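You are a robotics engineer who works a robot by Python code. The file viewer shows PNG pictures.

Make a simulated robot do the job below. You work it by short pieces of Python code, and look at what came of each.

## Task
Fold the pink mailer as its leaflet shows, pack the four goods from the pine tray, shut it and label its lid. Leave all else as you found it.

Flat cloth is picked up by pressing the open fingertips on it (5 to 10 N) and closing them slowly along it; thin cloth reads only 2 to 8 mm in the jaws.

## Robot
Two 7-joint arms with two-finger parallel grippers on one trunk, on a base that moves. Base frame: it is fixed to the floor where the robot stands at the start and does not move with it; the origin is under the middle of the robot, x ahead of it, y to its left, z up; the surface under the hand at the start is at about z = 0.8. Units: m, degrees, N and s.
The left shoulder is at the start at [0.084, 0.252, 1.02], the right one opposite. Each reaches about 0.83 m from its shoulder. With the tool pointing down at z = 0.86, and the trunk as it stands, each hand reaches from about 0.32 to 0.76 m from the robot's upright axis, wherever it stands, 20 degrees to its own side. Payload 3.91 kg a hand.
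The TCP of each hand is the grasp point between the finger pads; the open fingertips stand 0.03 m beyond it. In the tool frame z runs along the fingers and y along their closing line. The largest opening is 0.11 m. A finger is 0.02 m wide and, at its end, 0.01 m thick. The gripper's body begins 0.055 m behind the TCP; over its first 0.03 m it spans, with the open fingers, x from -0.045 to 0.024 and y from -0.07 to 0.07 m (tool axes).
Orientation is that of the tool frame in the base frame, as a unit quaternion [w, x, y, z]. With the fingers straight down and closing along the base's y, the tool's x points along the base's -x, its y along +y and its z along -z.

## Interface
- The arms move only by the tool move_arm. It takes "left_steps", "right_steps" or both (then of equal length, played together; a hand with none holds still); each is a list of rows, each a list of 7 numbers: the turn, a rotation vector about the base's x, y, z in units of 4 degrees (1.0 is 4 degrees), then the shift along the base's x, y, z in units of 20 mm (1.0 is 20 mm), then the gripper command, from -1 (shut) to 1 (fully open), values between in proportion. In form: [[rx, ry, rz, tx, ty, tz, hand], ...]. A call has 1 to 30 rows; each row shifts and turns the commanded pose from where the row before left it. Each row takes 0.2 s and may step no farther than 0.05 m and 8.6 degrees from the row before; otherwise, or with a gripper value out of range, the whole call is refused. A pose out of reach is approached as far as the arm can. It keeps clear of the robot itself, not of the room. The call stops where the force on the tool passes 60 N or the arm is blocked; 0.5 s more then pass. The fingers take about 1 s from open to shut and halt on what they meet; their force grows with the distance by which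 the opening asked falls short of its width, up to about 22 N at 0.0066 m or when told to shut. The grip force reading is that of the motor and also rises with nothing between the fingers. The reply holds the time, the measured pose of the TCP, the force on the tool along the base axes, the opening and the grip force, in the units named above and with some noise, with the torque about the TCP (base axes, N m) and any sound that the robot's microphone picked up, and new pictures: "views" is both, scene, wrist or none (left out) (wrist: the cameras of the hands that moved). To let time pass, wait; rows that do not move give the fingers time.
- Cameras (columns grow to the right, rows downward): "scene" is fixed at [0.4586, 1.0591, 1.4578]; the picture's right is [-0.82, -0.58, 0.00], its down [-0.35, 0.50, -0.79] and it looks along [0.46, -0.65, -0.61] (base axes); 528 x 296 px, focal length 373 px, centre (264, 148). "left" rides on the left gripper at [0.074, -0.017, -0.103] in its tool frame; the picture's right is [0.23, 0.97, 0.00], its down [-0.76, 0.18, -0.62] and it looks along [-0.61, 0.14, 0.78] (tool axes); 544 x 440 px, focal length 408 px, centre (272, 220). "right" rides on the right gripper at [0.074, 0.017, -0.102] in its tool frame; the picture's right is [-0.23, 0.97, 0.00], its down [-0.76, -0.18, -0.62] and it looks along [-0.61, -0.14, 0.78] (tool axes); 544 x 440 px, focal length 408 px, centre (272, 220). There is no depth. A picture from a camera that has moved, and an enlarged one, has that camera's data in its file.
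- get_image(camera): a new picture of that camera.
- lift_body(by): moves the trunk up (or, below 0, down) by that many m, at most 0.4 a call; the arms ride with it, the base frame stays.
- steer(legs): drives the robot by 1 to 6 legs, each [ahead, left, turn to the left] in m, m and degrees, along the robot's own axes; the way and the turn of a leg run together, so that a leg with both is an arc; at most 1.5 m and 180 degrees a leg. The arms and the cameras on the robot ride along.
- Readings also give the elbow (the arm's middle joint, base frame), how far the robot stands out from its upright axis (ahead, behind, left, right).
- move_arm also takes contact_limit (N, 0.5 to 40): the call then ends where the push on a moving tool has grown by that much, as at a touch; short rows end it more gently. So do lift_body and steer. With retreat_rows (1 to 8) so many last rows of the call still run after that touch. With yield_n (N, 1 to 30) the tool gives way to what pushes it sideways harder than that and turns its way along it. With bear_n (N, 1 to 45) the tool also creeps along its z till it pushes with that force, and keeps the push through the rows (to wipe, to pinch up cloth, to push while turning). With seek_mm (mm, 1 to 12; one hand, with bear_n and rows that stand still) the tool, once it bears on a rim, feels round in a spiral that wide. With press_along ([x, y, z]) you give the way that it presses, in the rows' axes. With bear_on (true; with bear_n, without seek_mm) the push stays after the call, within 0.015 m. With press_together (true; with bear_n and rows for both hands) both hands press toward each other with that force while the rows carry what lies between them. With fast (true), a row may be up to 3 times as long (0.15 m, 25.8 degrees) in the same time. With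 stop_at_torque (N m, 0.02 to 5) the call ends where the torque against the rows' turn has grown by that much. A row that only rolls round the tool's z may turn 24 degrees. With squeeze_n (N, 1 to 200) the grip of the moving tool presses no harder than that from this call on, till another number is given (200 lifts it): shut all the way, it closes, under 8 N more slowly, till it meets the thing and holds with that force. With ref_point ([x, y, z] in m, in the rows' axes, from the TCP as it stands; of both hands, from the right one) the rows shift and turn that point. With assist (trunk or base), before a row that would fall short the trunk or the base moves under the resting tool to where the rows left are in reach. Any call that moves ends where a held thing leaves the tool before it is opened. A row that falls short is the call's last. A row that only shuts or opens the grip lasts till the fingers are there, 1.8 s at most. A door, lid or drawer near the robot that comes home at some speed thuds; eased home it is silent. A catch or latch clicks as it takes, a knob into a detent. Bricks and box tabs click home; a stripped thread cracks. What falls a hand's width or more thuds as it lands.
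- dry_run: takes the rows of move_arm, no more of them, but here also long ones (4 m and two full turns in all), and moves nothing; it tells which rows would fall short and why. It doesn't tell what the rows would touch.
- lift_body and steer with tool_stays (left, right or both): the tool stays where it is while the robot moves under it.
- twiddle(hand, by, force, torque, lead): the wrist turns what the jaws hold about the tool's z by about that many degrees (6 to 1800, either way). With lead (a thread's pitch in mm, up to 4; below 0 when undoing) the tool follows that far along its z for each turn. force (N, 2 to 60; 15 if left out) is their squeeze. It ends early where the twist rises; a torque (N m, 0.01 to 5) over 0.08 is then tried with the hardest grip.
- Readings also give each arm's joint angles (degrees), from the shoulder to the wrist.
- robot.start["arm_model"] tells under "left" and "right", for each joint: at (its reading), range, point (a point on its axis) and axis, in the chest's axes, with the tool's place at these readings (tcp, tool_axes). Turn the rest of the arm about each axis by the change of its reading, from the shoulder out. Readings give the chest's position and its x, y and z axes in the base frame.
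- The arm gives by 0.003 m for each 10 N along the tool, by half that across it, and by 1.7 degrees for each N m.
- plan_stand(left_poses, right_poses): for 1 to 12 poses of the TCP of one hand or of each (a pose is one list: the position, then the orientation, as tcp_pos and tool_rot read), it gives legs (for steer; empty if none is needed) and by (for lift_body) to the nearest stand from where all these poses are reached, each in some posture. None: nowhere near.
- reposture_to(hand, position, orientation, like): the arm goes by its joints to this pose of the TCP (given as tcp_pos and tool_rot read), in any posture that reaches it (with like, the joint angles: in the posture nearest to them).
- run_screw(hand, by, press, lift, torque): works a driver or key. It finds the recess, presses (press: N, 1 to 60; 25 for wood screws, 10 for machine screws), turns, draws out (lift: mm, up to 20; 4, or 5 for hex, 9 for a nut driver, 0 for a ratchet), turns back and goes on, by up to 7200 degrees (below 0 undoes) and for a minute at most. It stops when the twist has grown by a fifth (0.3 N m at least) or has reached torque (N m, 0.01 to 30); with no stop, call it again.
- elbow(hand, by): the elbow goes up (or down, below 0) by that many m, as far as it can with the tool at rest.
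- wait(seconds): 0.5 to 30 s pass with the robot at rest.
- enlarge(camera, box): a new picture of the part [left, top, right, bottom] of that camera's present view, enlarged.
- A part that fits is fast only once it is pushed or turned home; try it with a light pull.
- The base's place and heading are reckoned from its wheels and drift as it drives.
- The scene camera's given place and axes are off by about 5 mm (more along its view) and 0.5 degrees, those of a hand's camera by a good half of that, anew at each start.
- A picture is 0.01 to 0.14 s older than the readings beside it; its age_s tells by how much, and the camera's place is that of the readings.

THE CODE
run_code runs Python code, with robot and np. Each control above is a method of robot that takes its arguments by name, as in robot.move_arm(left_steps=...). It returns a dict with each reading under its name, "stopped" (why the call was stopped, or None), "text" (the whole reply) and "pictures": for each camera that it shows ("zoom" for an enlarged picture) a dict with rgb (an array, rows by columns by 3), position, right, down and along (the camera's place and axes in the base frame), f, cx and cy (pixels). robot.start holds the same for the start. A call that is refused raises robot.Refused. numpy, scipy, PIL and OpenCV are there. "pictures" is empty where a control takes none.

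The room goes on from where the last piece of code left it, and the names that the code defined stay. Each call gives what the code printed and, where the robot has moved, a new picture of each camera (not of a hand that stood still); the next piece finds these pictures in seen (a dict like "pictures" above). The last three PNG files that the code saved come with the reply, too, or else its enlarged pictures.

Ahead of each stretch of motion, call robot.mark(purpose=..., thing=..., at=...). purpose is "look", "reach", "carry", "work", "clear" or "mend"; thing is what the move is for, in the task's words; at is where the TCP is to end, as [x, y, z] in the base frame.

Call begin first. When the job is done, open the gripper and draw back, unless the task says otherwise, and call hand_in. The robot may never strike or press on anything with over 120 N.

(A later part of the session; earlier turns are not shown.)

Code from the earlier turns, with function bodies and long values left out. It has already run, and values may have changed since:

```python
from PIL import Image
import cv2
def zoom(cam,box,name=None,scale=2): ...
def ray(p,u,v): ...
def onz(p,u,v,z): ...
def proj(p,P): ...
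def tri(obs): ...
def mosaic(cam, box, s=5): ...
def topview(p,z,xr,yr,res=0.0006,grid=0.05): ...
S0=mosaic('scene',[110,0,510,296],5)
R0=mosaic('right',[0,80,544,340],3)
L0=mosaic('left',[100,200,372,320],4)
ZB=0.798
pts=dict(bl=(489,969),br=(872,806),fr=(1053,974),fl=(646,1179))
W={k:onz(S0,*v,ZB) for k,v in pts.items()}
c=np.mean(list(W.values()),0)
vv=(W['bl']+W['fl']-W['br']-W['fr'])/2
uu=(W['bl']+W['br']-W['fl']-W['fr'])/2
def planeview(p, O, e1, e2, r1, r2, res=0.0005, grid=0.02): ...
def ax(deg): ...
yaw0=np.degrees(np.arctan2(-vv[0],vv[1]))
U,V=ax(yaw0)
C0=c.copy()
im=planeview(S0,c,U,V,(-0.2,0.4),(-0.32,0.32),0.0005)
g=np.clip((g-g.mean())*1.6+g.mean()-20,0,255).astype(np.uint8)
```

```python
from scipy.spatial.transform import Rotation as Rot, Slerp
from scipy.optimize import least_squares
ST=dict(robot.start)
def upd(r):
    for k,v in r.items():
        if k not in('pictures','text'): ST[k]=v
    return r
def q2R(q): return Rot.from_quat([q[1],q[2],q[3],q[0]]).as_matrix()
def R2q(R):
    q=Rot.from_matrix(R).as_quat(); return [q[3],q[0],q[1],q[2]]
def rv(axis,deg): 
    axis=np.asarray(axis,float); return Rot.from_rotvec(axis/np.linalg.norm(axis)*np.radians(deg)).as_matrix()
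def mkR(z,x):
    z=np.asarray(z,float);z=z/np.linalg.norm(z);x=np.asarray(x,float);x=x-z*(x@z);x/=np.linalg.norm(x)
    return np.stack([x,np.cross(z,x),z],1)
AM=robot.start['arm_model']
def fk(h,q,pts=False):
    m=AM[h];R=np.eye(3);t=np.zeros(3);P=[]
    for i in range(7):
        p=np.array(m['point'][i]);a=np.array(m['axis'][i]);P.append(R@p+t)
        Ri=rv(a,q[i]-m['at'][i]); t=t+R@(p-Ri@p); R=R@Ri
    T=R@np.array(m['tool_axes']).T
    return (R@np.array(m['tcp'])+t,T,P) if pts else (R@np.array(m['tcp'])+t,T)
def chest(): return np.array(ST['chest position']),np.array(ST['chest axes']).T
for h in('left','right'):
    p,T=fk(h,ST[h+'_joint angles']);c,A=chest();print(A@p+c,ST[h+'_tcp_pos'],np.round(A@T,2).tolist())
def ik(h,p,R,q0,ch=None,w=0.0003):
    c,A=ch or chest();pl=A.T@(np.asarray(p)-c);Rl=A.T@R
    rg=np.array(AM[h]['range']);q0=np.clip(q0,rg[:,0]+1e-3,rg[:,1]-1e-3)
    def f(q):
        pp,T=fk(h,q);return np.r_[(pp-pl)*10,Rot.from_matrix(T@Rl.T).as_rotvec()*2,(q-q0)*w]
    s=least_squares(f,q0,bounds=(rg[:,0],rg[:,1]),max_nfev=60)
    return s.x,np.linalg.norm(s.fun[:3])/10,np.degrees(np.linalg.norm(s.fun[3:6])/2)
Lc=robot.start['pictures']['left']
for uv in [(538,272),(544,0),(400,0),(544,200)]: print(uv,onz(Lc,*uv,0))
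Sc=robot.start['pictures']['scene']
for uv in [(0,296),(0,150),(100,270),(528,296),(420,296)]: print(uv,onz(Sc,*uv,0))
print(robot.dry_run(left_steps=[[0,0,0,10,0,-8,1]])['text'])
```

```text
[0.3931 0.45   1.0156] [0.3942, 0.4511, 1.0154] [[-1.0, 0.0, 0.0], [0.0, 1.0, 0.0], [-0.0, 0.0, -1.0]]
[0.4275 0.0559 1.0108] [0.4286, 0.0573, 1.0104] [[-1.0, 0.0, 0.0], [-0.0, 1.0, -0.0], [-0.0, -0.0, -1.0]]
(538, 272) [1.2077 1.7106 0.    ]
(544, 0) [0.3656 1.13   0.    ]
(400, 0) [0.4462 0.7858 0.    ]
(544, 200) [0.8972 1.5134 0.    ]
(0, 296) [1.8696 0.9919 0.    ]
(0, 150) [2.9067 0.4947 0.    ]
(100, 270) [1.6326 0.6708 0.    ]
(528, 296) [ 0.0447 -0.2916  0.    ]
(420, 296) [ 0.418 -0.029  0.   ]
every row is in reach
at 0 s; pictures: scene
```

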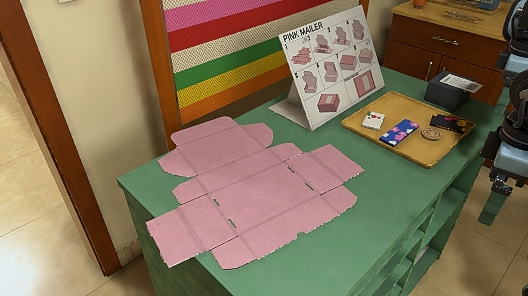

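```python
eu,ev,ew=np.eye(3)
RD=mkR(-ew,-eu)
def interp(p0,R0,p1,R1,n):
    s=Slerp([0,1],Rot.from_matrix([R0,R1]))
    return [(p0+(p1-p0)*t,s(t).as_matrix()) for t in np.linspace(0,1,n+1)[1:]]
def follow(h,poses,q0,ch,verbose=False):
    q=np.array(q0,float);worst=0;log=[]
    for p,R in poses:
        q,e,a=ik(h,p,R,q,ch);log.append((e,a,q.copy()))
    return log
CH0=(np.array(robot.start['chest position']),np.array(robot.start['chest axes']).T)
def wing_pose(th,r=0.14,v=0.165,tilt=25):
    Rr=rv(-ev,th)
    z=np.array([np.sin(np.radians(tilt)),-np.cos(np.radians(tilt)),0])
    return np.array([0.0765,0,0])+Rr@np.array([r,v,0]),Rr@mkR(z,eu)
def fear_pose(th,tilt,r=0.058,v=0.17):
    Rr=rv(ev,th)
    z=np.array([np.cos(np.radians(tilt)),-np.sin(np.radians(tilt)),0])
    x=np.array([-np.sin(np.radians(tilt)),-np.cos(np.radians(tilt)),0])
    return np.array([-0.0765,0,0])+Rr@np.array([-r,v,0]),Rr@mkR(z,x)
for D,L in [(0.48,0.0),(0.52,0.0),(0.52,0.06),(0.56,0.04)]:
    O=np.array([D,L,0.795])
    seq=[];p0,R0_=np.array(robot.start['left_tcp_pos']),RD
    p,R=wing_pose(0);seq+=interp(p0,R0_,O+p,R,10)
    n1=len(seq)
    for th in range(10,120,15): p,R=wing_pose(th,tilt=25-th/5);seq.append((O+p,R))
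    n2=len(seq)
    p1,R1=fear_pose(0,65);seq+=interp(*seq[-1],O+p1,R1,10)
    n3=len(seq)
    for th in range(10,125,15): p,R=fear_pose(th,65-th/4);seq.append((O+p,R))
    log=follow('left',seq,robot.start['left_joint angles'],CH0)
    print(D,L)
    for i in [4,n1-1,n1+2,n2-1,n2+4,n3-1,n3+3,len(seq)-1]: print('  ',i,round(log[i][0],3),round(log[i][1],1),np.round(log[i][2]))
```

```text
0.48 0.0
   4 0.0 0.0 [ 142.   78. -110.  129.   50.  -42.    8.]
   9 0.0 0.0 [ 94.  36. -73.  60.  -5.  44. -21.]
   12 0.0 0.0 [ 93.  38. -62.  65. -10.  57. -51.]
   17 0.0 0.0 [  78.   56.  -46.  104.  -27.   54. -106.]
   22 0.0 0.0 [  50.   67.  -34.  125.  -33.   34. -144.]
   27 0.0 0.0 [   5.   43.   -1.  135.  -61.   36. -172.]
   31 0.007 2.0 [ 41.  72. -21. 144. -96.  38. -58.]
   35 0.0 0.0 [ 83.  46. -41. 111. -71.  95. -23.]
0.52 0.0
   4 0.0 0.0 [ 141.   76. -109.  125.   51.  -40.    7.]
   9 0.0 0.0 [101.  27. -82.  40.   2.  54. -23.]
   12 0.0 0.0 [101.  31. -72.  48.  -1.  65. -55.]
   17 0.0 0.0 [  90.   54.  -59.   94.  -19.   56. -112.]
   22 0.0 0.0 [  67.   66.  -50.  117.  -25.   34. -149.]
   27 0.0 0.0 [  16.   48.   -8.  129.  -57.   32. -172.]
   31 0.0 0.0 [ 55.  70. -32. 140. -98.  39. -55.]
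   35 0.0 0.0 [ 90.  44. -48. 102. -70.  95. -28.]
0.52 0.06
   4 0.0 0.0 [ 142.   79. -111.  123.   57.  -37.   -1.]
   9 0.0 0.0 [105.  28. -97.  31.  17.  64. -26.]
   12 0.0 0.0 [108.  34. -89.  40.  14.  75. -59.]
   17 0.0 0.0 [ 103.   62.  -77.   90.   -5.   64. -123.]
   22 0.0 0.0 [  85.   76.  -73.  113.   -3.   42. -168.]
   27 0.0 0.0 [   9.   42.    7.  125.  -54.   47. -172.]
   31 0.0 0.0 [   5.  100.    8.  135.  -49.   16. -100.]
   35 0.0 0.0 [-18. 138.  28.  99. -14.  62. -75.]
0.56 0.04
   4 0.0 0.0 [ 141.   75. -109.  119.   56.  -37.    1.]
   9 0.012 3.1 [105.  16. -98.  11.  17.  69. -22.]
   12 0.006 1.8 [109.  17. -91.  11.  15.  85. -55.]
   17 0.0 0.0 [ 108.   54.  -82.   81.   -3.   65. -124.]
   22 0.0 0.0 [  91.   69.  -76.  106.   -5.   41. -164.]
   27 0.0 0.0 [  21.   47.   -4.  121.  -53.   41. -172.]
   31 0.0 0.0 [ 57.  72. -30. 130. -83.  40. -71.]
   35 0.0 0.0 [ 94.  44. -49.  90. -69.  99. -37.]
at 0 s; pictures: none, as the robot has not moved
```

```python
P=mosaic('scene',[420,0,528,296],4)
Image.fromarray(P['rgb']).save('a.png')
print(robot.start['text'][:1500])
```

```text
clock: 0.0
left_tcp_pos: [0.3942, 0.4511, 1.0154]
left_tool_rot: [0.001, 0.0, 1.0, 0.0]
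left_force: [0.3, -0.1, 0.2]
left_torque: [-0.01, -0.03, 0.02]
left_opening: 0.1103
left_grip_force: 0.0
left_joint angles: [164.2, 81.3, -99.4, 111.2, 107.1, -115.2, 33.2]
left_elbow: [0.1469, 0.5749, 1.0661]
right_tcp_pos: [0.4286, 0.0573, 1.0104]
right_tool_rot: [0.001, 0.0, 1.0, 0.0]
right_force: [-0.9, -0.2, -0.3]
right_torque: [0.02, -0.01, 0.05]
right_opening: 0.11
right_grip_force: 0.0
right_joint angles: [130.7, -0.6, -64.7, 89.7, 96.5, -115.2, 93.1]
right_elbow: [0.4131, -0.2198, 1.0647]
trunk travel left (down, up): [-0.28, 0.235]
robot x, y, heading: [0.0004, -0.0007, -0.0]
stands out: [0.49, 0.318, 0.643, 0.316]
chest position: [0.0669, -0.0004, 1.0311]
chest axes: [[0.8224, 0.0, -0.5689], [0.0, 1.0, 0.0], [0.5689, 0.0, 0.8224]]
at 0 s; pictures: a.png
```

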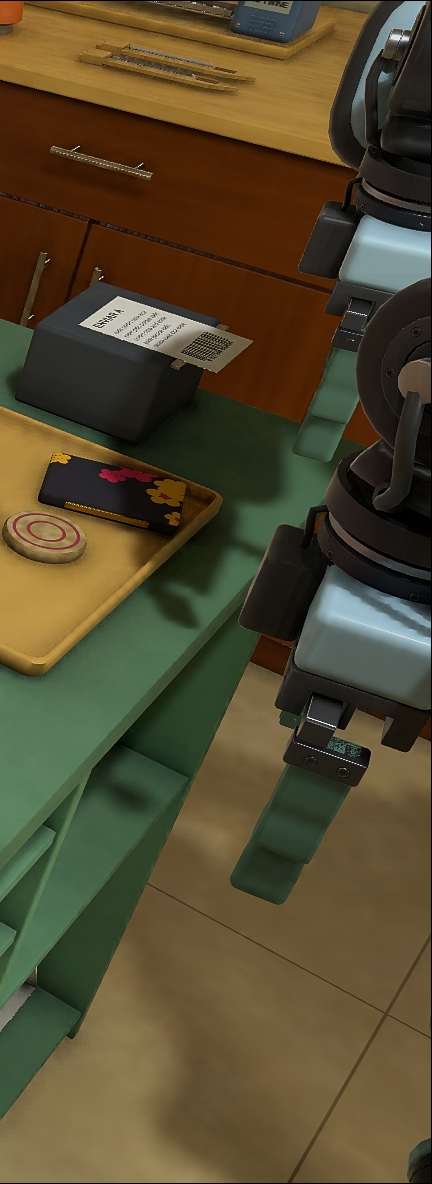

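```python
robot.mark(purpose='reach',thing='pink mailer',at=[0.70,0.68,1.01])
r=upd(robot.steer(legs=[[0.201,0.725,-10.8]]))
print(r['text'])
```

```text
clock: 6.9
left_tcp_pos: [0.7468, 1.0576, 1.0152]
left_tool_rot: [0.001, 0.097, 0.995, 0.001]
left_force: [-0.4, 0.5, -0.1]
left_torque: [0.03, -0.04, 0.0]
left_opening: 0.1103
left_grip_force: 0.0
left_joint angles: [164.2, 81.3, -99.4, 111.2, 107.1, -115.2, 33.2]
left_elbow: [0.5311, 1.2288, 1.0662]
right_tcp_pos: [0.7039, 0.6641, 1.0105]
right_tool_rot: [0.0, 0.098, 0.995, 0.0]
right_force: [1.0, -0.4, -0.5]
right_torque: [-0.02, -0.06, 0.0]
right_opening: 0.11
right_grip_force: 0.0
right_joint angles: [130.7, -0.6, -64.7, 89.7, 96.5, -115.2, 93.1]
right_elbow: [0.6357, 0.3959, 1.0698]
trunk travel left (down, up): [-0.28, 0.235]
robot x, y, heading: [0.2776, 0.6912, -11.0]
stands out: [0.49, 0.318, 0.643, 0.316]
chest position: [0.3395, 0.6791, 1.0314]
chest axes: [[0.807, -0.1591, -0.5688], [0.1934, 0.9811, 0.0001], [0.558, -0.1101, 0.8225]]
at 7 s; pictures: scene, right, left
```

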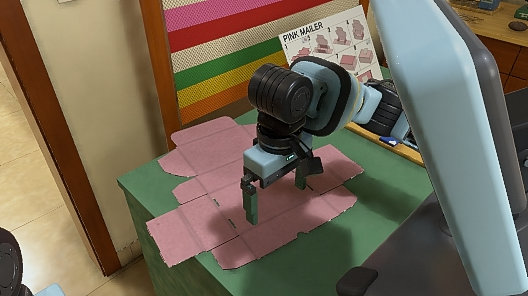

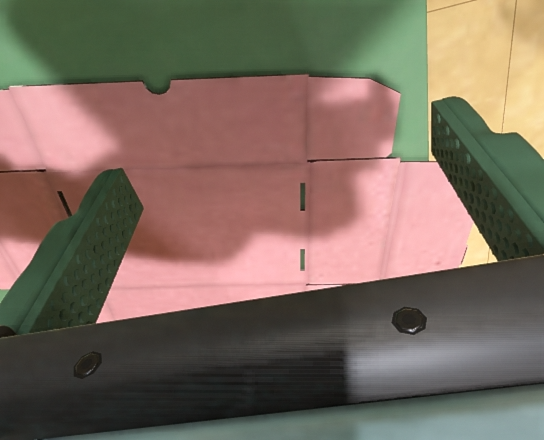

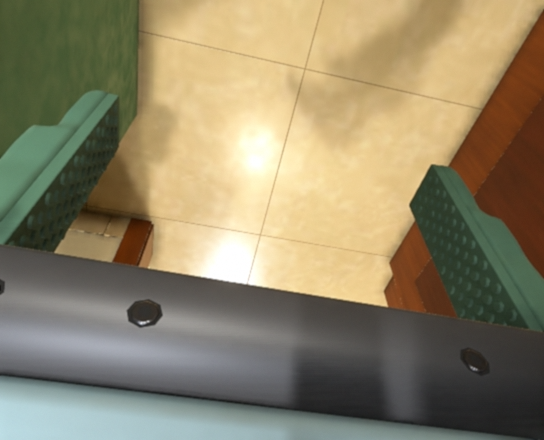

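```python
S1=mosaic('scene',[200,40,400,240],6)
Image.fromarray(S1['rgb']).save('a.png')
R1=mosaic('right',[0,40,544,340],3)
Image.fromarray(R1['rgb']).save('b.png')
Image.fromarray(planeview(R1,C0,U,V,(-0.2,0.2),(-0.32,0.32),0.0005)).save('c.png')
```

```text
at 7 s; pictures: a.png, b.png, c.png
```

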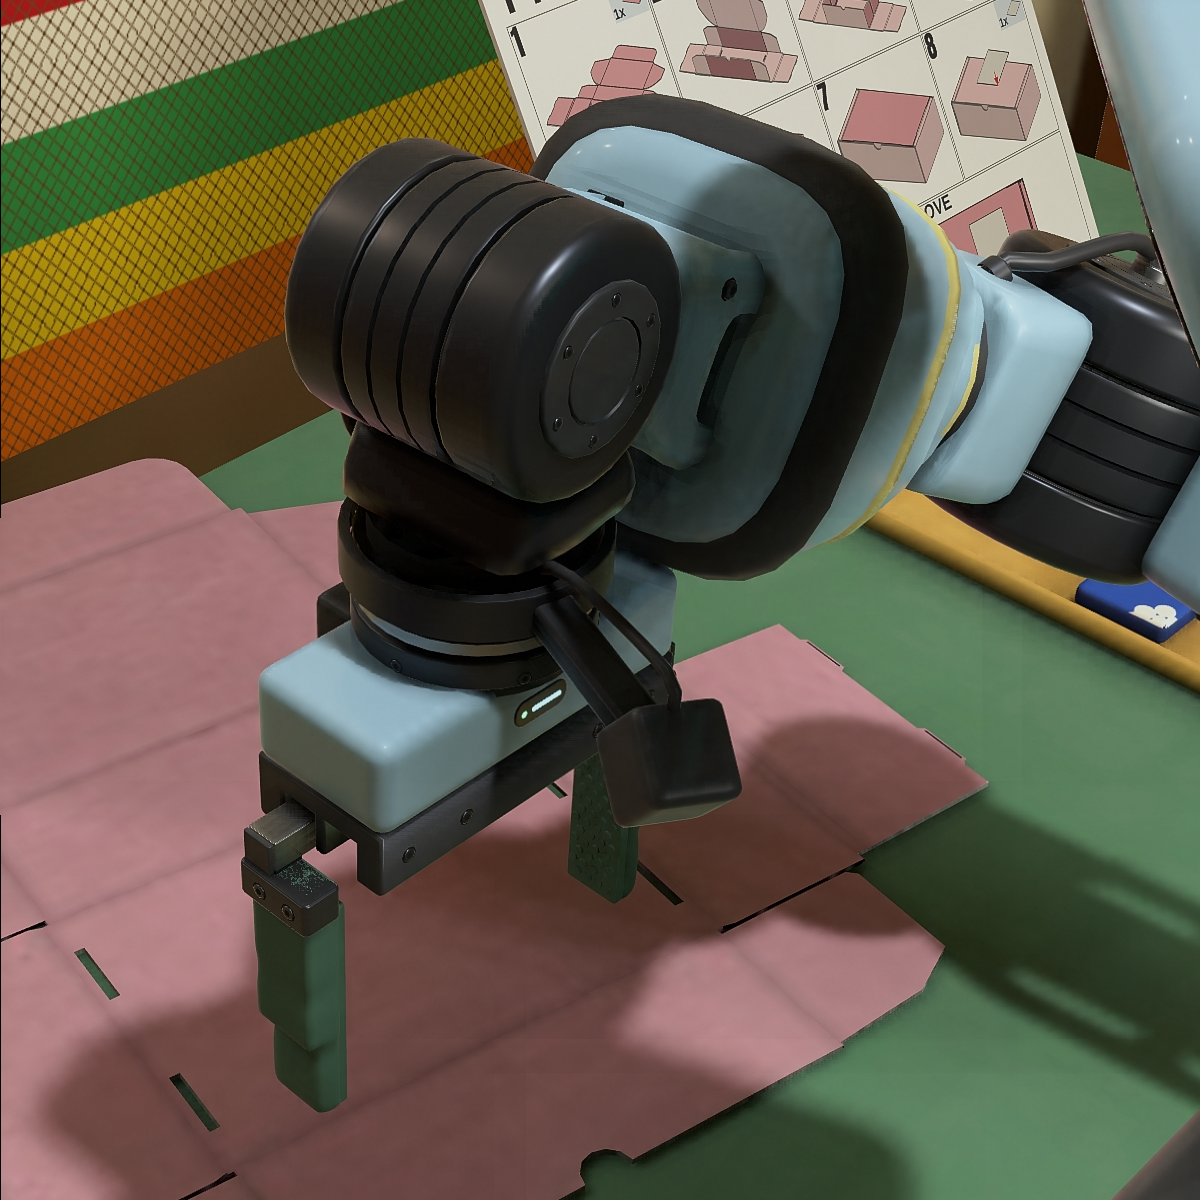

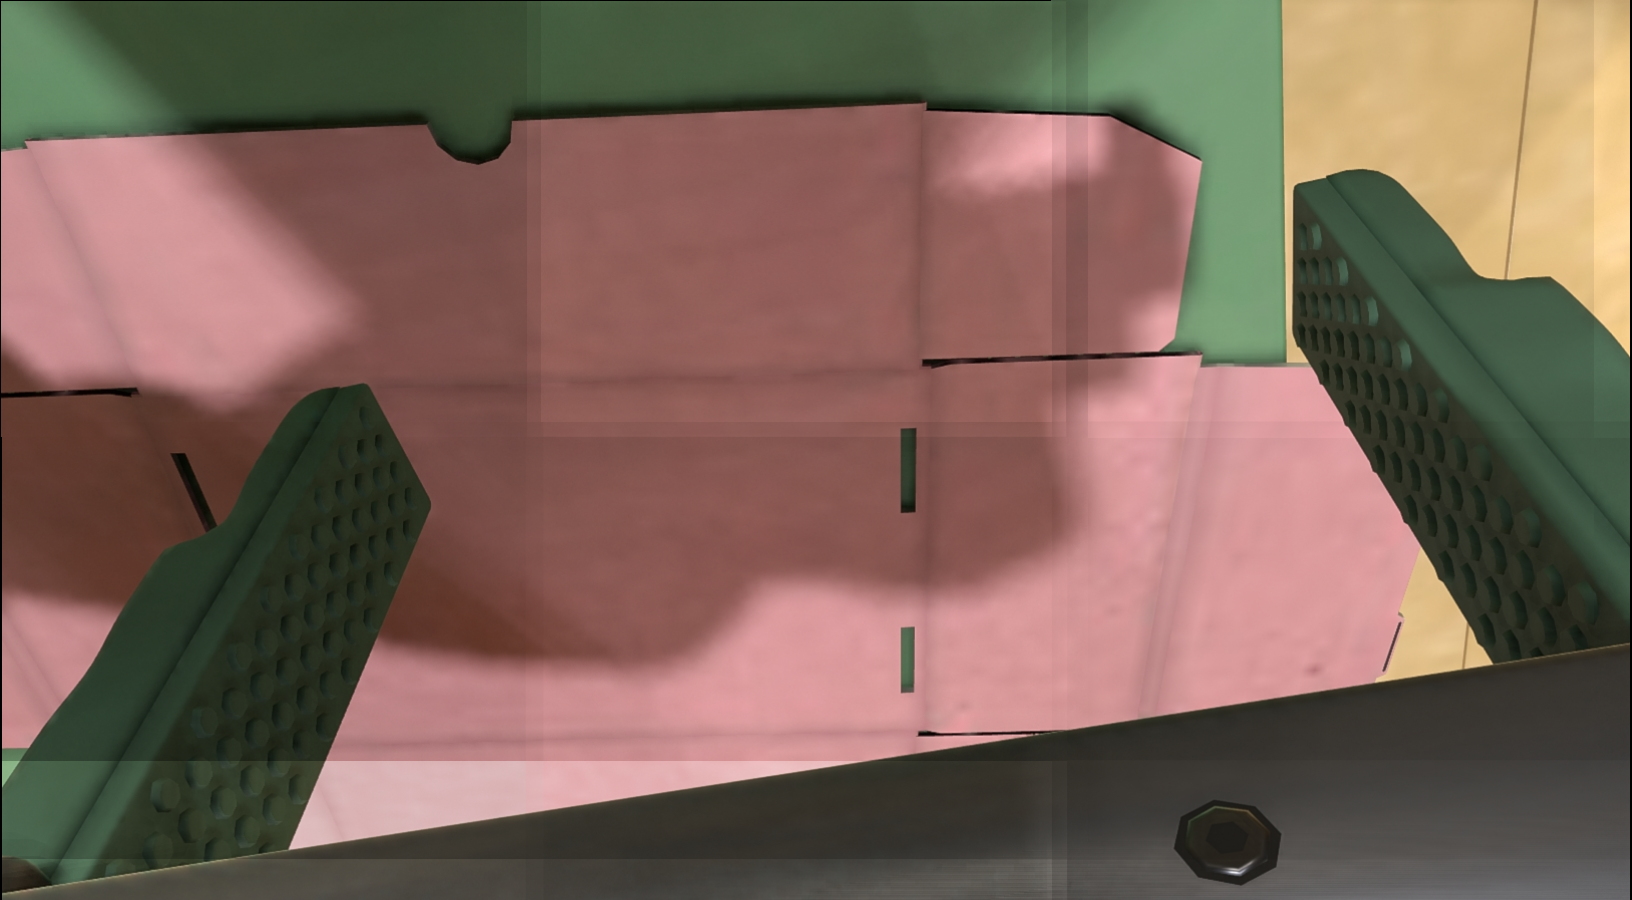

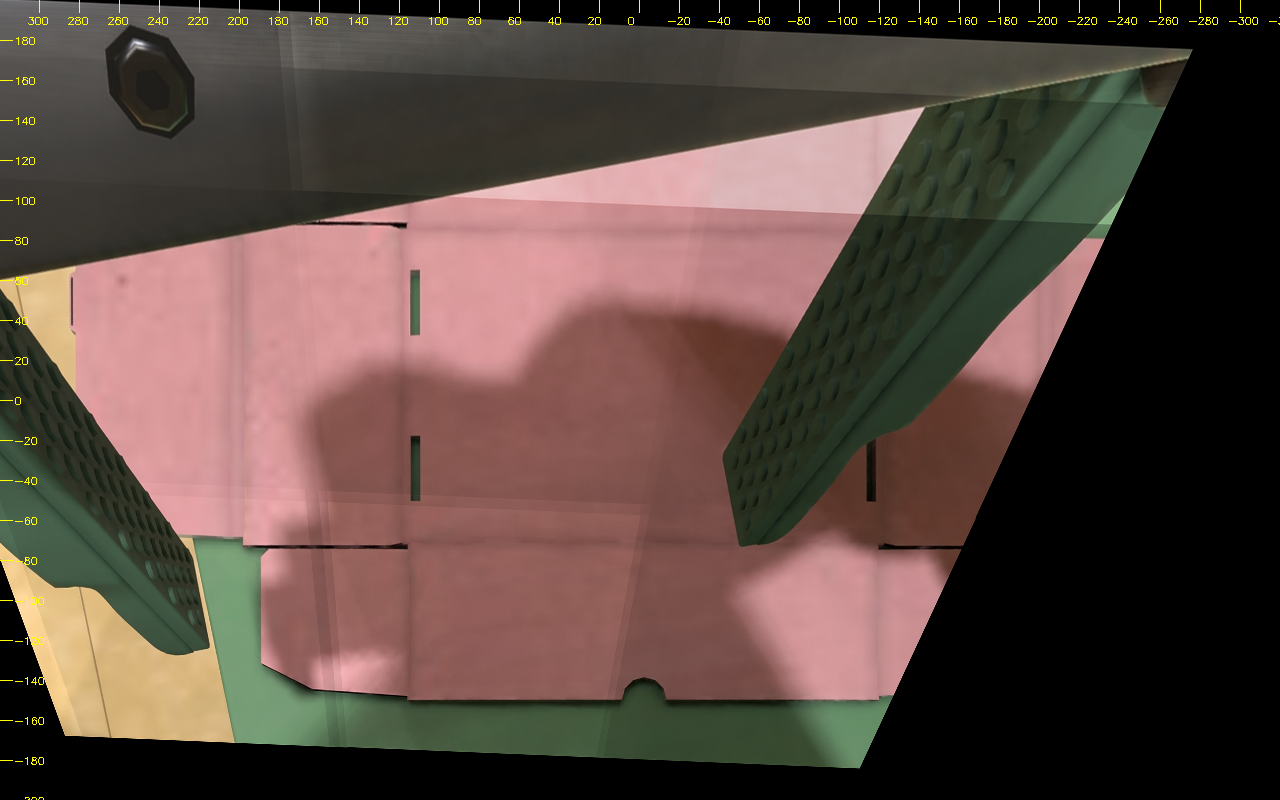

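```python
CMD={}
def meas(h): return np.array(ST[h+'_tcp_pos']),q2R(ST[h+'_tool_rot'])
def sync(h,g=None):
    p,R=meas(h);CMD[h]=(p,R,CMD[h][2] if g is None else g)
sync('left',0.11);sync('right',0.11)
def ang(R0,R1): return np.degrees(np.linalg.norm(Rot.from_matrix(R1@R0.T).as_rotvec()))
def lerp(a,b,t):
    return (a[0]+(b[0]-a[0])*t,Rot.from_rotvec(Rot.from_matrix(b[1]@a[1].T).as_rotvec()*t).as_matrix()@a[1],a[2]+(b[2]-a[2])*t)
def dense(start,wps,blend=0.0):
    W=[start]
    for w in wps:
        W.append((np.array(w[0],float),W[-1][1] if w[1] is None else w[1],W[-1][2] if len(w)<3 or w[2] is None else w[2]))
    if blend>0 and len(W)>2:
        out=[W[0]]
        for i in range(1,len(W)-1):
            d0=np.linalg.norm(W[i][0]-W[i-1][0]);d1=np.linalg.norm(W[i+1][0]-W[i][0])
            a=lerp(W[i],W[i-1],min(0.5,blend/max(d0,1e-6)));b=lerp(W[i],W[i+1],min(0.5,blend/max(d1,1e-6)))
            for t in np.linspace(0,1,7): out.append(lerp(lerp(a,W[i],t),lerp(W[i],b,t),t))
        W=out+[W[-1]]
    return W
def effort(W,v,a,gv=0.03):
    return np.r_[0,np.cumsum([max(np.linalg.norm(W[i+1][0]-W[i][0])/v,ang(W[i][1],W[i+1][1])/a,abs(W[i+1][2]-W[i][2])/gv,1e-6) for i in range(len(W)-1)])]
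def sample(W,s,n,ease=True):
    wgt=np.ones(n)
    if ease and n>=5: wgt[0]=wgt[-1]=0.45;wgt[1]=wgt[-2]=0.85
    ts=np.cumsum(wgt)/wgt.sum()*s[-1];out=[]
    for t in ts:
        i=min(np.searchsorted(s,t-1e-9),len(s)-1);i=max(i,1)
        out.append(lerp(W[i-1],W[i],np.clip((t-s[i-1])/(s[i]-s[i-1]),0,1)))
    return out
def plan(left=None,right=None,v=0.035,a=7.8,blend=0.0,ease=True,n=None):
    Ws={h:dense(CMD[h],w,blend) for h,w in(('left',left),('right',right)) if w}
    ss={h:effort(W,v,a) for h,W in Ws.items()}
    m=max(s[-1] for s in ss.values())
    if n is None: n=int(np.ceil(m+(1.4 if ease and m>3 else 0)))
    return {h:sample(Ws[h],ss[h],max(n,1),ease and m>3) for h in Ws}
def torows(start,poses):
    rows=[];p,R=start[0],start[1]
    for P,RR,g in poses:
        rows.append([float(x) for x in np.r_[np.degrees(Rot.from_matrix(RR@R.T).as_rotvec())/4,(P-p)/0.02,np.clip(g/0.055-1,-1,1)]]);p,R=P,RR
    return rows
def brief(r):
    s='t=%.1f stopped=%s'%(r['clock'],r['stopped'])
    for h in('left','right'):
        s+='\n %s p=%s F=%s T=%s open=%.4f grip=%.1f q=%s'%(h[0],np.round(tobox(r[h+'_tcp_pos']),4),np.round(BR.T@np.array(r[h+'_force']),1),np.round(BR.T@np.array(r[h+'_torque']),2),r[h+'_opening'],r[h+'_grip_force'],np.round(r[h+'_joint angles']).astype(int).tolist())
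    known=('clock','left_','right_','trunk travel','robot x','stands out','chest')
    ex=[l for l in r['text'].split('\n') if not l.startswith(known)]
    print(s+'\n '+' | '.join(ex))
def dry(pl):
    n=len(next(iter(pl.values())))
    k=int(np.ceil(n/30));idx=list(range(n-1,-1,-k))[::-1]
    r=robot.dry_run(**{h+'_steps':torows(CMD[h],[pl[h][i] for i in idx]) for h in pl})
    print('dry',n,'rows (every %d):'%k,r['text'])
def go(pl,still=0,quiet=False,**kw):
    pl={h:list(P)+[P[-1]]*still for h,P in pl.items()}
    n=len(next(iter(pl.values())));k=int(np.ceil(n/30));b=np.linspace(0,n,k+1).round().astype(int)
    for i in range(k):
        r=upd(robot.move_arm(views='none',**{h+'_steps':torows(CMD[h],pl[h][b[i]:b[i+1]]) for h in pl},**kw))
        for h in pl: CMD[h]=pl[h][b[i+1]-1]
        if r['stopped'] or 'bear_n' in kw or 'yield_n' in kw:
            for h in pl: sync(h)
        if r['stopped']: break
    if not quiet or r['stopped']:
        brief(r)
        for h in pl: print('  err',h,np.round((meas(h)[0]-pl[h][-1][0])*1000,1),round(ang(meas(h)[1],pl[h][-1][1]),1))
    return r
def setbox(c,yaw):
    global BC,BR,BYAW
    BC=np.array(c,float);BYAW=yaw;BR=rv([0,0,1],yaw)
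def tobox(p): return BR.T@(np.asarray(p)-BC)
def B(p,R=None,g=None): return (BC+BR@np.asarray(p,float),None if R is None else BR@R,g)
def tip(p,R,g=None): return B(np.asarray(p,float)-0.03*R[:,2],R,g)
def mark(purpose,thing,pose): robot.mark(purpose=purpose,thing=thing,at=[float(x) for x in np.round(pose[0],3)])
T1,T2=ax(-10.8)
CB0=C0+U*0.005+V*(-0.002);CB0[2]=0.80
CB1=T1*0.647+T2*0.770;CB1[2]=0.80
RH=rv(ev,-8)@RD
print(RH[:,2])
setbox(CB1,-10.8)
pf,Rf=fear_pose(0,50);lpre=B(pf-0.085*Rf[:,2]+[0,0,0.02],Rf,0.04)
lvia=B([-0.15,0.36,0.12],lerp((pf,RD,0),(pf,Rf,0),0.55)[1],0.07)
setbox(CB0,-21.9)
rpre=tip([-0.022,-0.02,0.03],RH);rdown=tip([-0.022,-0.02,0.009],RH)
pl=plan(left=[lvia,lpre],right=[rpre,rdown],blend=0.04)
dry(pl)
print(lpre[0],rdown[0],CB0,CB1)
```

```text
[ 0.1392  0.     -0.9903]
dry 14 rows (every 1): left hand would fall short: row 14 (row 14: joint 3, 5 at its end (1 is at the shoulder); short by 0.011 m and 3.0 degrees; another posture of the arm reaches the last pose; with assist the robot looks for a place from which the rows are in reach)
[0.6381 0.9015 0.82  ] [0.8137 0.5011 0.8387] [0.8455 0.5099 0.8   ] [0.7798 0.6351 0.8   ]
at 7 s; pictures: scene
```

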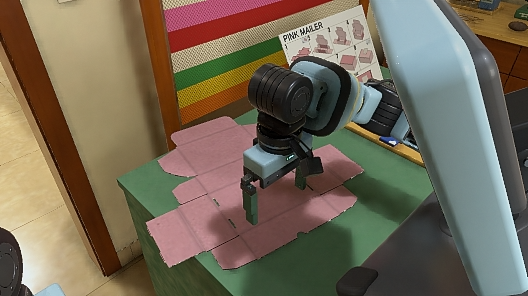

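```python
setbox(CB1,-10.8)
rng=np.random.default_rng(0)
def margin(h,q):
    rg=np.array(AM[h]['range']);return np.minimum(q-rg[:,0],rg[:,1]-q)
def elbow_of(h,q,ch=None):
    c,A=ch or chest();return A@fk(h,q,True)[2][3]+c
def ikm(h,p,R,q0,ch=None,wm=0.02,w=0.0002):
    c,A=ch or chest();pl=A.T@(np.asarray(p)-c);Rl=A.T@R
    rg=np.array(AM[h]['range']);q0=np.clip(q0,rg[:,0]+1e-3,rg[:,1]-1e-3)
    def f(q):
        pp,T=fk(h,q);return np.r_[(pp-pl)*10,Rot.from_matrix(T@Rl.T).as_rotvec()*2,(q-q0)*w,wm*np.maximum(0,1-margin(h,q)/30)**2]
    s=least_squares(f,q0,bounds=(rg[:,0],rg[:,1]),max_nfev=80)
    return s.x,np.linalg.norm(s.fun[:3])/10,np.degrees(np.linalg.norm(s.fun[3:6])/2)
def sols(h,pose,n=14,ch=None):
    rg=np.array(AM[h]['range']);out=[]
    for i in range(n):
        q,e,a=ikm(h,pose[0],pose[1],rng.uniform(rg[:,0],rg[:,1]),ch)
        if e<0.002 and a<1 and not any(np.abs(q-o).max()<25 for o in out): out.append(q)
    out.sort(key=lambda q:-margin(h,q).min())
    for q in out[:4]: print('   ',np.round(q).astype(int),'m',round(margin(h,q).min()),'elbow',np.round(tobox(elbow_of(h,q,ch)),2))
    return out
K={'fear0':B(*fear_pose(0,60)),'fear0pre':lpre,'fear115':B(*fear_pose(115,30)),'wing0':B(*wing_pose(0)),'wing110':B(*wing_pose(110,tilt=0)),
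   'poke':tip([0.0,0.14,0.04],rv(eu,-55)@rv(ew,-90)@RD),'side':tip([0,0.27,-0.01],rv(eu,-50)@RD),'pinch':tip([0,0.115,0.02],RD)}
for k,P in K.items():
    print(k,np.round(P[1][:,2]@BR,2),np.round(P[1][:,0]@BR,2));sols('left',P)
```

```text
fear0 [ 0.5  -0.87  0.  ] [-0.87 -0.5   0.  ]
    [  3  58  -2 132 149 -25 -15] m 12 elbow [-0.49  0.5   0.05]
    [  96   84 -111  132 -129  -32  -91] m 12 elbow [-0.37  0.54  0.18]
    [-48 100  30 132  59  38  82] m 12 elbow [-0.34  0.54  0.2 ]
    [  47   84  -59  132 -137  -28  -84] m 12 elbow [-0.39  0.54  0.16]
fear0pre [ 0.64 -0.77  0.  ] [-0.77 -0.64  0.  ]
    [  49  101  -77  138 -124  -47 -101] m 6 elbow [-0.42  0.54  0.26]
    [-17 122 -28 138  73  75  64] m 6 elbow [-0.27  0.5   0.3 ]
    [-17  32  29 138 129 -42   4] m 6 elbow [-0.62  0.4   0.03]
    [ 16 -10  49 138 101 -94  29] m 6 elbow [-0.51  0.18 -0.1 ]
fear115 [-0.37 -0.5  -0.78] [ 0.21 -0.87  0.45]
    [  92   49  -49  103  111 -100  151] m 15 elbow [-0.21  0.45  0.11]
    [-22 134  41 103 151 -64 120] m 13 elbow [-0.2   0.44  0.34]
    [-54 124  85 103 128 -80 140] m 12 elbow [-0.21  0.47  0.22]
    [-21 135  39 103 -27  64 -61] m 12 elbow [-0.2   0.43  0.34]
wing0 [ 0.42 -0.91  0.  ] [0.91 0.42 0.  ]
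    [ 92  32 -61  45 -19  56 -14] m 43 elbow [-0.16  0.36  0.07]
    [ 114   32 -119   45   40   59  -37] m 28 elbow [-0.13  0.36  0.15]
    [  87   -3   42   45 -124   91   -2] m 20 elbow [-0.15  0.22  0.03]
    [ 112   32 -113   45 -146  -58  145] m 18 elbow [-0.14  0.37  0.14]
wing110 [ 0. -1.  0.] [-0.34 -0.    0.94]
    [ 76  51 -35  94 -35  66 -94] m 49 elbow [-0.26  0.46  0.07]
    [ 66  30  -6  94 -60  83 -78] m 32 elbow [-0.24  0.38 -0.01]
    [ -31  127   39   94   32   64 -146] m 20 elbow [-0.21  0.47  0.29]
    [ 67  18   7  94 108 -95 108] m 20 elbow [-0.23  0.32 -0.03]
poke [ 0.   -0.82 -0.57] [-0.    0.57 -0.82]
    [103  63 -71 105 -53  59 117] m 39 elbow [-0.25  0.5   0.16]
    [ 67  35 -12 105  96 -95 -49] m 20 elbow [-0.25  0.4   0.  ]
    [ 67  34 -10 105 -85  96 131] m 19 elbow [-0.25  0.39 -0.  ]
    [-44 118  67 105 147 -48 -78] m 17 elbow [-0.24  0.49  0.24]
side [ 0.   -0.77 -0.64] [-1.  0.  0.]
    [105  72 -80  92 134 -69   7] m 30 elbow [-0.29  0.52  0.18]
    [ 128   71 -110   92  144  -63    0] m 20 elbow [-0.29  0.52  0.22]
    [ 62  48  -8  92 101 -99  22] m 16 elbow [-0.29  0.45  0.03]
    [  62   50  -10   92  -77   97 -158] m 14 elbow [-0.29  0.46  0.04]
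pinch [ 0.  0. -1.] [-1.  0.  0.]
    [ 135   37 -100  106   97  -85   68] m 30 elbow [-0.14  0.39  0.27]
    [ 127   38  -90  106  -87   91 -111] m 24 elbow [-0.14  0.39  0.23]
    [ 111   35  -70  106   83 -105   68] m 10 elbow [-0.14  0.38  0.16]
    [-38 144  72 106 101 -79  67] m 3 elbow [-0.14  0.38  0.29]
at 7 s; pictures: none, as the robot has not moved
```

```python
def wing_pose(th,r=0.15,v=0.165,tilt=15,lidback=0):
    Rr=rv(-ev,th);Rl=rv(-ev,th-lidback)
    z=np.array([np.sin(np.radians(tilt)),-np.cos(np.radians(tilt)),0])
    return np.array([0.0765,0,0.0015])+Rr@np.array([0.076,0,0])+Rl@np.array([r-0.076,v,0]),Rl@mkR(z,-eu)
def back(P,d): return (P[0]-d*P[1][:,2],P[1],P[2])
def dryw(**W):
    r=robot.dry_run(**{h+'_steps':torows(CMD[h],[(p,R,0.05) for p,R,g in w]) for h,w in W.items()});print(r['text'])
for tl in (70,80,90):
    f0=B(*fear_pose(0,tl))
    seq=[B([-0.13,0.36,0.12],lerp((pf,RD,0),(pf,fear_pose(0,tl)[1],0),0.55)[1]),back(f0,0.07),f0]
    seq+=[B(*fear_pose(th,tl-(tl-55)*th/115)) for th in (30,60,90,115)]
    seq+=[back(B(*fear_pose(100,55)),0.08),B([0.05,0.30,0.10],rv(eu,-75)@RD),back(B(*wing_pose(0)),0.07),B(*wing_pose(0))]
    seq+=[B(*wing_pose(th,tilt=15-th/8,lidback=max(0,th-95))) for th in (30,60,90,115)]
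    dryw(left=seq)
```

```text
left hand would fall short: row 2, 3, 4, 5, 10, 11, 12 (row 2: joint 3, 5 at its end (1 is at the shoulder); short by 0.032 m and 7.0 degrees; another posture of the arm reaches the last pose; with assist the robot looks for a place from which the rows are in reach)
left hand would fall short: row 2, 3, 4, 5, 10, 11, 12 (row 2: joint 3, 5 at its end (1 is at the shoulder); short by 0.042 m and 10.0 degrees; another posture of the arm reaches the last pose; with assist the robot looks for a place from which the rows are in reach)
left hand would fall short: row 2, 3, 4, 5, 6, 10, 11, 12 (row 2: joint 3, 5 at its end (1 is at the shoulder); short by 0.056 m and 13.0 degrees; another posture of the arm reaches the last pose; with assist the robot looks for a place from which the rows are in reach)
at 7 s; pictures: scene
```

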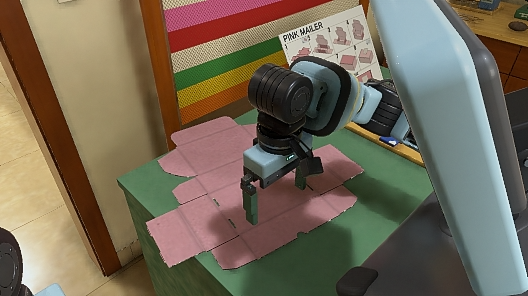

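```python
def jac(h,q):
    m=AM[h];R=np.eye(3);t=np.zeros(3);Ps=[];As=[]
    for i in range(7):
        p=np.array(m['point'][i]);a=np.array(m['axis'][i]);a=a/np.linalg.norm(a);Ps.append(R@p+t);As.append(R@a)
        Ri=rv(a,q[i]-m['at'][i]); t=t+R@(p-Ri@p); R=R@Ri
    e=R@np.array(m['tcp'])+t
    return e,R@np.array(m['tool_axes']).T,np.array([np.r_[np.cross(a,e-p),a] for a,p in zip(As,Ps)]).T
def simpath(h,q0,poses,ch=None,start=None,show=True):
    c,A=ch or chest();rg=np.array(AM[h]['range']);q=np.array(q0,float)
    p,R,_=jac(h,q);cur=(A@p+c,A@R,0);worst=999;out=[]
    for P in poses:
        n=int(max(np.linalg.norm(P[0]-cur[0])/0.02,ang(cur[1],P[1])/5,1))+1
        for t in np.linspace(0,1,n+1)[1:]:
            pp,RR,_=lerp(cur,(P[0],P[1],0),t);pl_=A.T@(pp-c);Rl=A.T@RR
            for it in range(4):
                e,T,J=jac(h,q);err=np.r_[pl_-e,Rot.from_matrix(Rl@T.T).as_rotvec()*0.25];J[3:]*=0.25
                act=np.ones(7,bool)
                for k in range(3):
                    Ja=J*act;dq=np.degrees(Ja.T@np.linalg.solve(Ja@Ja.T+1e-5*np.eye(6),err))
                    bad=((q+dq>rg[:,1])|(q+dq<rg[:,0]))&act
                    if not bad.any():break
                    act&=~bad
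                q=np.clip(q+np.clip(dq,-15,15),rg[:,0],rg[:,1])
            worst=min(worst,margin(h,q).min())
        cur=(P[0],P[1],0);e,T,J=jac(h,q);er=np.linalg.norm(e-pl_)+ang(T,Rl)*0.004
        out.append((q.copy(),er))
        if show: print('   ',np.round(tobox(P[0]),3),np.round(q).astype(int),'m',round(margin(h,q).min()),'err %.3f'%er,'elb',np.round(tobox(elbow_of(h,q,ch)),2))
    return out,worst
tl=75
f0=B(*fear_pose(0,tl))
seq=[back(f0,0.07),f0]
seq+=[B(*fear_pose(th,tl-(tl-55)*th/115)) for th in (30,60,90,115)]
seq+=[back(B(*fear_pose(100,55)),0.08),B([0.05,0.30,0.10],rv(eu,-75)@RD),back(B(*wing_pose(0)),0.07),B(*wing_pose(0))]
seq+=[B(*wing_pose(th,tilt=15-th/8,lidback=max(0,th-95))) for th in (30,60,90,115)]
for q0 in ([10,55,-5,125,150,-35,-10],[20,30,20,125,125,-50,10]):
    q,e,a=ik('left',seq[0][0],seq[0][1],q0);print(np.round(q),e)
    simpath('left',q,seq)
print('from now'); simpath('left',ST['left_joint angles'],seq[:3])
```

```text
[ -1.  60.  11. 119. 152. -55. -13.] 9.970790446318986e-06
    [-0.153  0.238  0.   ] [ -1  60  11 119 152 -55 -13] m 12 err 0.000 elb [-0.49  0.5   0.07]
    [-0.134  0.17   0.   ] [ 15  60  -7 124 146 -43  -8] m 18 err 0.000 elb [-0.45  0.5   0.05]
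    [-0.127  0.17   0.029] [ 17  78 -11 132 155 -27  21] m 9 err 0.000 elb [-0.41  0.54  0.14]
    [-0.105  0.17   0.05 ] [ 51  82 -32 131 133 -33  80] m 13 err 0.000 elb [-0.38  0.54  0.17]
    [-0.077  0.17   0.058] [ 72  70 -40 120 123 -59 121] m 24 err 0.000 elb [-0.32  0.52  0.13]
    [-0.052  0.17   0.053] [ 83  59 -47 105 127 -78 139] m 33 err 0.000 elb [-0.27  0.49  0.11]
    [-0.058  0.236  0.102] [ 81  71 -39 109 131 -78 126] m 33 err 0.000 elb [-0.31  0.52  0.15]
    [0.05 0.3  0.1 ] [ 78  51 -22  73 130 -94  16] m 21 err 0.000 elb [-0.25  0.46  0.08]
    [0.208 0.233 0.001] [ 96  22 -25  17 123 -88 -12] m 15 err 0.013 elb [-0.13  0.32  0.1 ]
    [0.227 0.165 0.001] [ 97  16 -24  17 120 -82 -12] m 15 err 0.012 elb [-0.12  0.29  0.1 ]
    [0.206 0.165 0.077] [106  15 -22   8 121 -93 -40] m 6 err 0.009 elb [-0.11  0.28  0.14]
    [0.152 0.165 0.131] [111  16 -61   8 161 -93 -69] m 3 err 0.076 elb [-0.1   0.28  0.15]
    [0.076 0.165 0.151] [111  16 -42   8 141 -93 -86] m 6 err 0.197 elb [-0.1   0.29  0.16]
    [0.038 0.165 0.144] [111  16 -42   8 141 -93 -86] m 6 err 0.254 elb [-0.1   0.29  0.16]
[  8.  38.  19. 119. 129. -71.   9.] 4.653211426879436e-06
    [-0.153  0.238  0.   ] [  8  38  19 119 129 -71   9] m 25 err 0.000 elb [-0.51  0.43 -0.02]
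    [-0.134  0.17   0.   ] [ 15  36   8 124 121 -61  14] m 20 err 0.000 elb [-0.48  0.41 -0.04]
    [-0.127  0.17   0.029] [ 15  52   6 132 117 -48  54] m 12 err 0.000 elb [-0.46  0.48  0.02]
    [-0.105  0.17   0.05 ] [ 33  69  -7 131 118 -45  93] m 13 err 0.000 elb [-0.4   0.52  0.1 ]
    [-0.077  0.17   0.058] [ 62  64 -26 120 117 -66 125] m 24 err 0.000 elb [-0.33  0.5   0.09]
    [-0.052  0.17   0.053] [ 76  55 -36 105 122 -83 143] m 29 err 0.000 elb [-0.27  0.47  0.08]
    [-0.058  0.236  0.102] [ 72  66 -27 109 126 -83 130] m 32 err 0.000 elb [-0.31  0.51  0.12]
    [0.05 0.3  0.1 ] [ 75  45 -11  73 121 -99  20] m 16 err 0.000 elb [-0.24  0.44  0.06]
    [0.208 0.233 0.001] [ 96  21 -15  17 113 -89 -12] m 15 err 0.013 elb [-0.13  0.32  0.09]
    [0.227 0.165 0.001] [ 97  14 -14  17 110 -84 -11] m 15 err 0.012 elb [-0.12  0.29  0.09]
    [0.206 0.165 0.077] [105  14 -12   8 112 -94 -40] m 6 err 0.009 elb [-0.11  0.28  0.14]
    [0.152 0.165 0.131] [108  16 -47   8 149 -96 -69] m 6 err 0.075 elb [-0.1   0.28  0.15]
    [0.076 0.165 0.151] [108  16 -38   8 141 -96 -74] m 6 err 0.242 elb [-0.1   0.28  0.15]
    [0.038 0.165 0.144] [108  16 -38   8 141 -96 -74] m 6 err 0.300 elb [-0.1   0.28  0.15]
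from now
    [-0.153  0.238  0.   ] [ 150  113 -141  130  154  -47  -10] m 6 err 0.081 elb [-0.51  0.53  0.15]
    [-0.134  0.17   0.   ] [ 148  101 -141  137  154  -30   -6] m 6 err 0.111 elb [-0.45  0.54  0.18]
    [-0.127  0.17   0.029] [ 149   95 -141  138  154  -22   26] m 6 err 0.050 elb [-0.42  0.55  0.19]
at 7 s; pictures: none, as the robot has not moved
```

```python
from matplotlib.path import Path as MPath
```

```text
Traceback (most recent call last):
  File "code17", line 2, in <module>
    from matplotlib.path import Path as MPath
ModuleNotFoundError: No module named 'matplotlib'
at 7 s; pictures: none, as the robot has not moved
```

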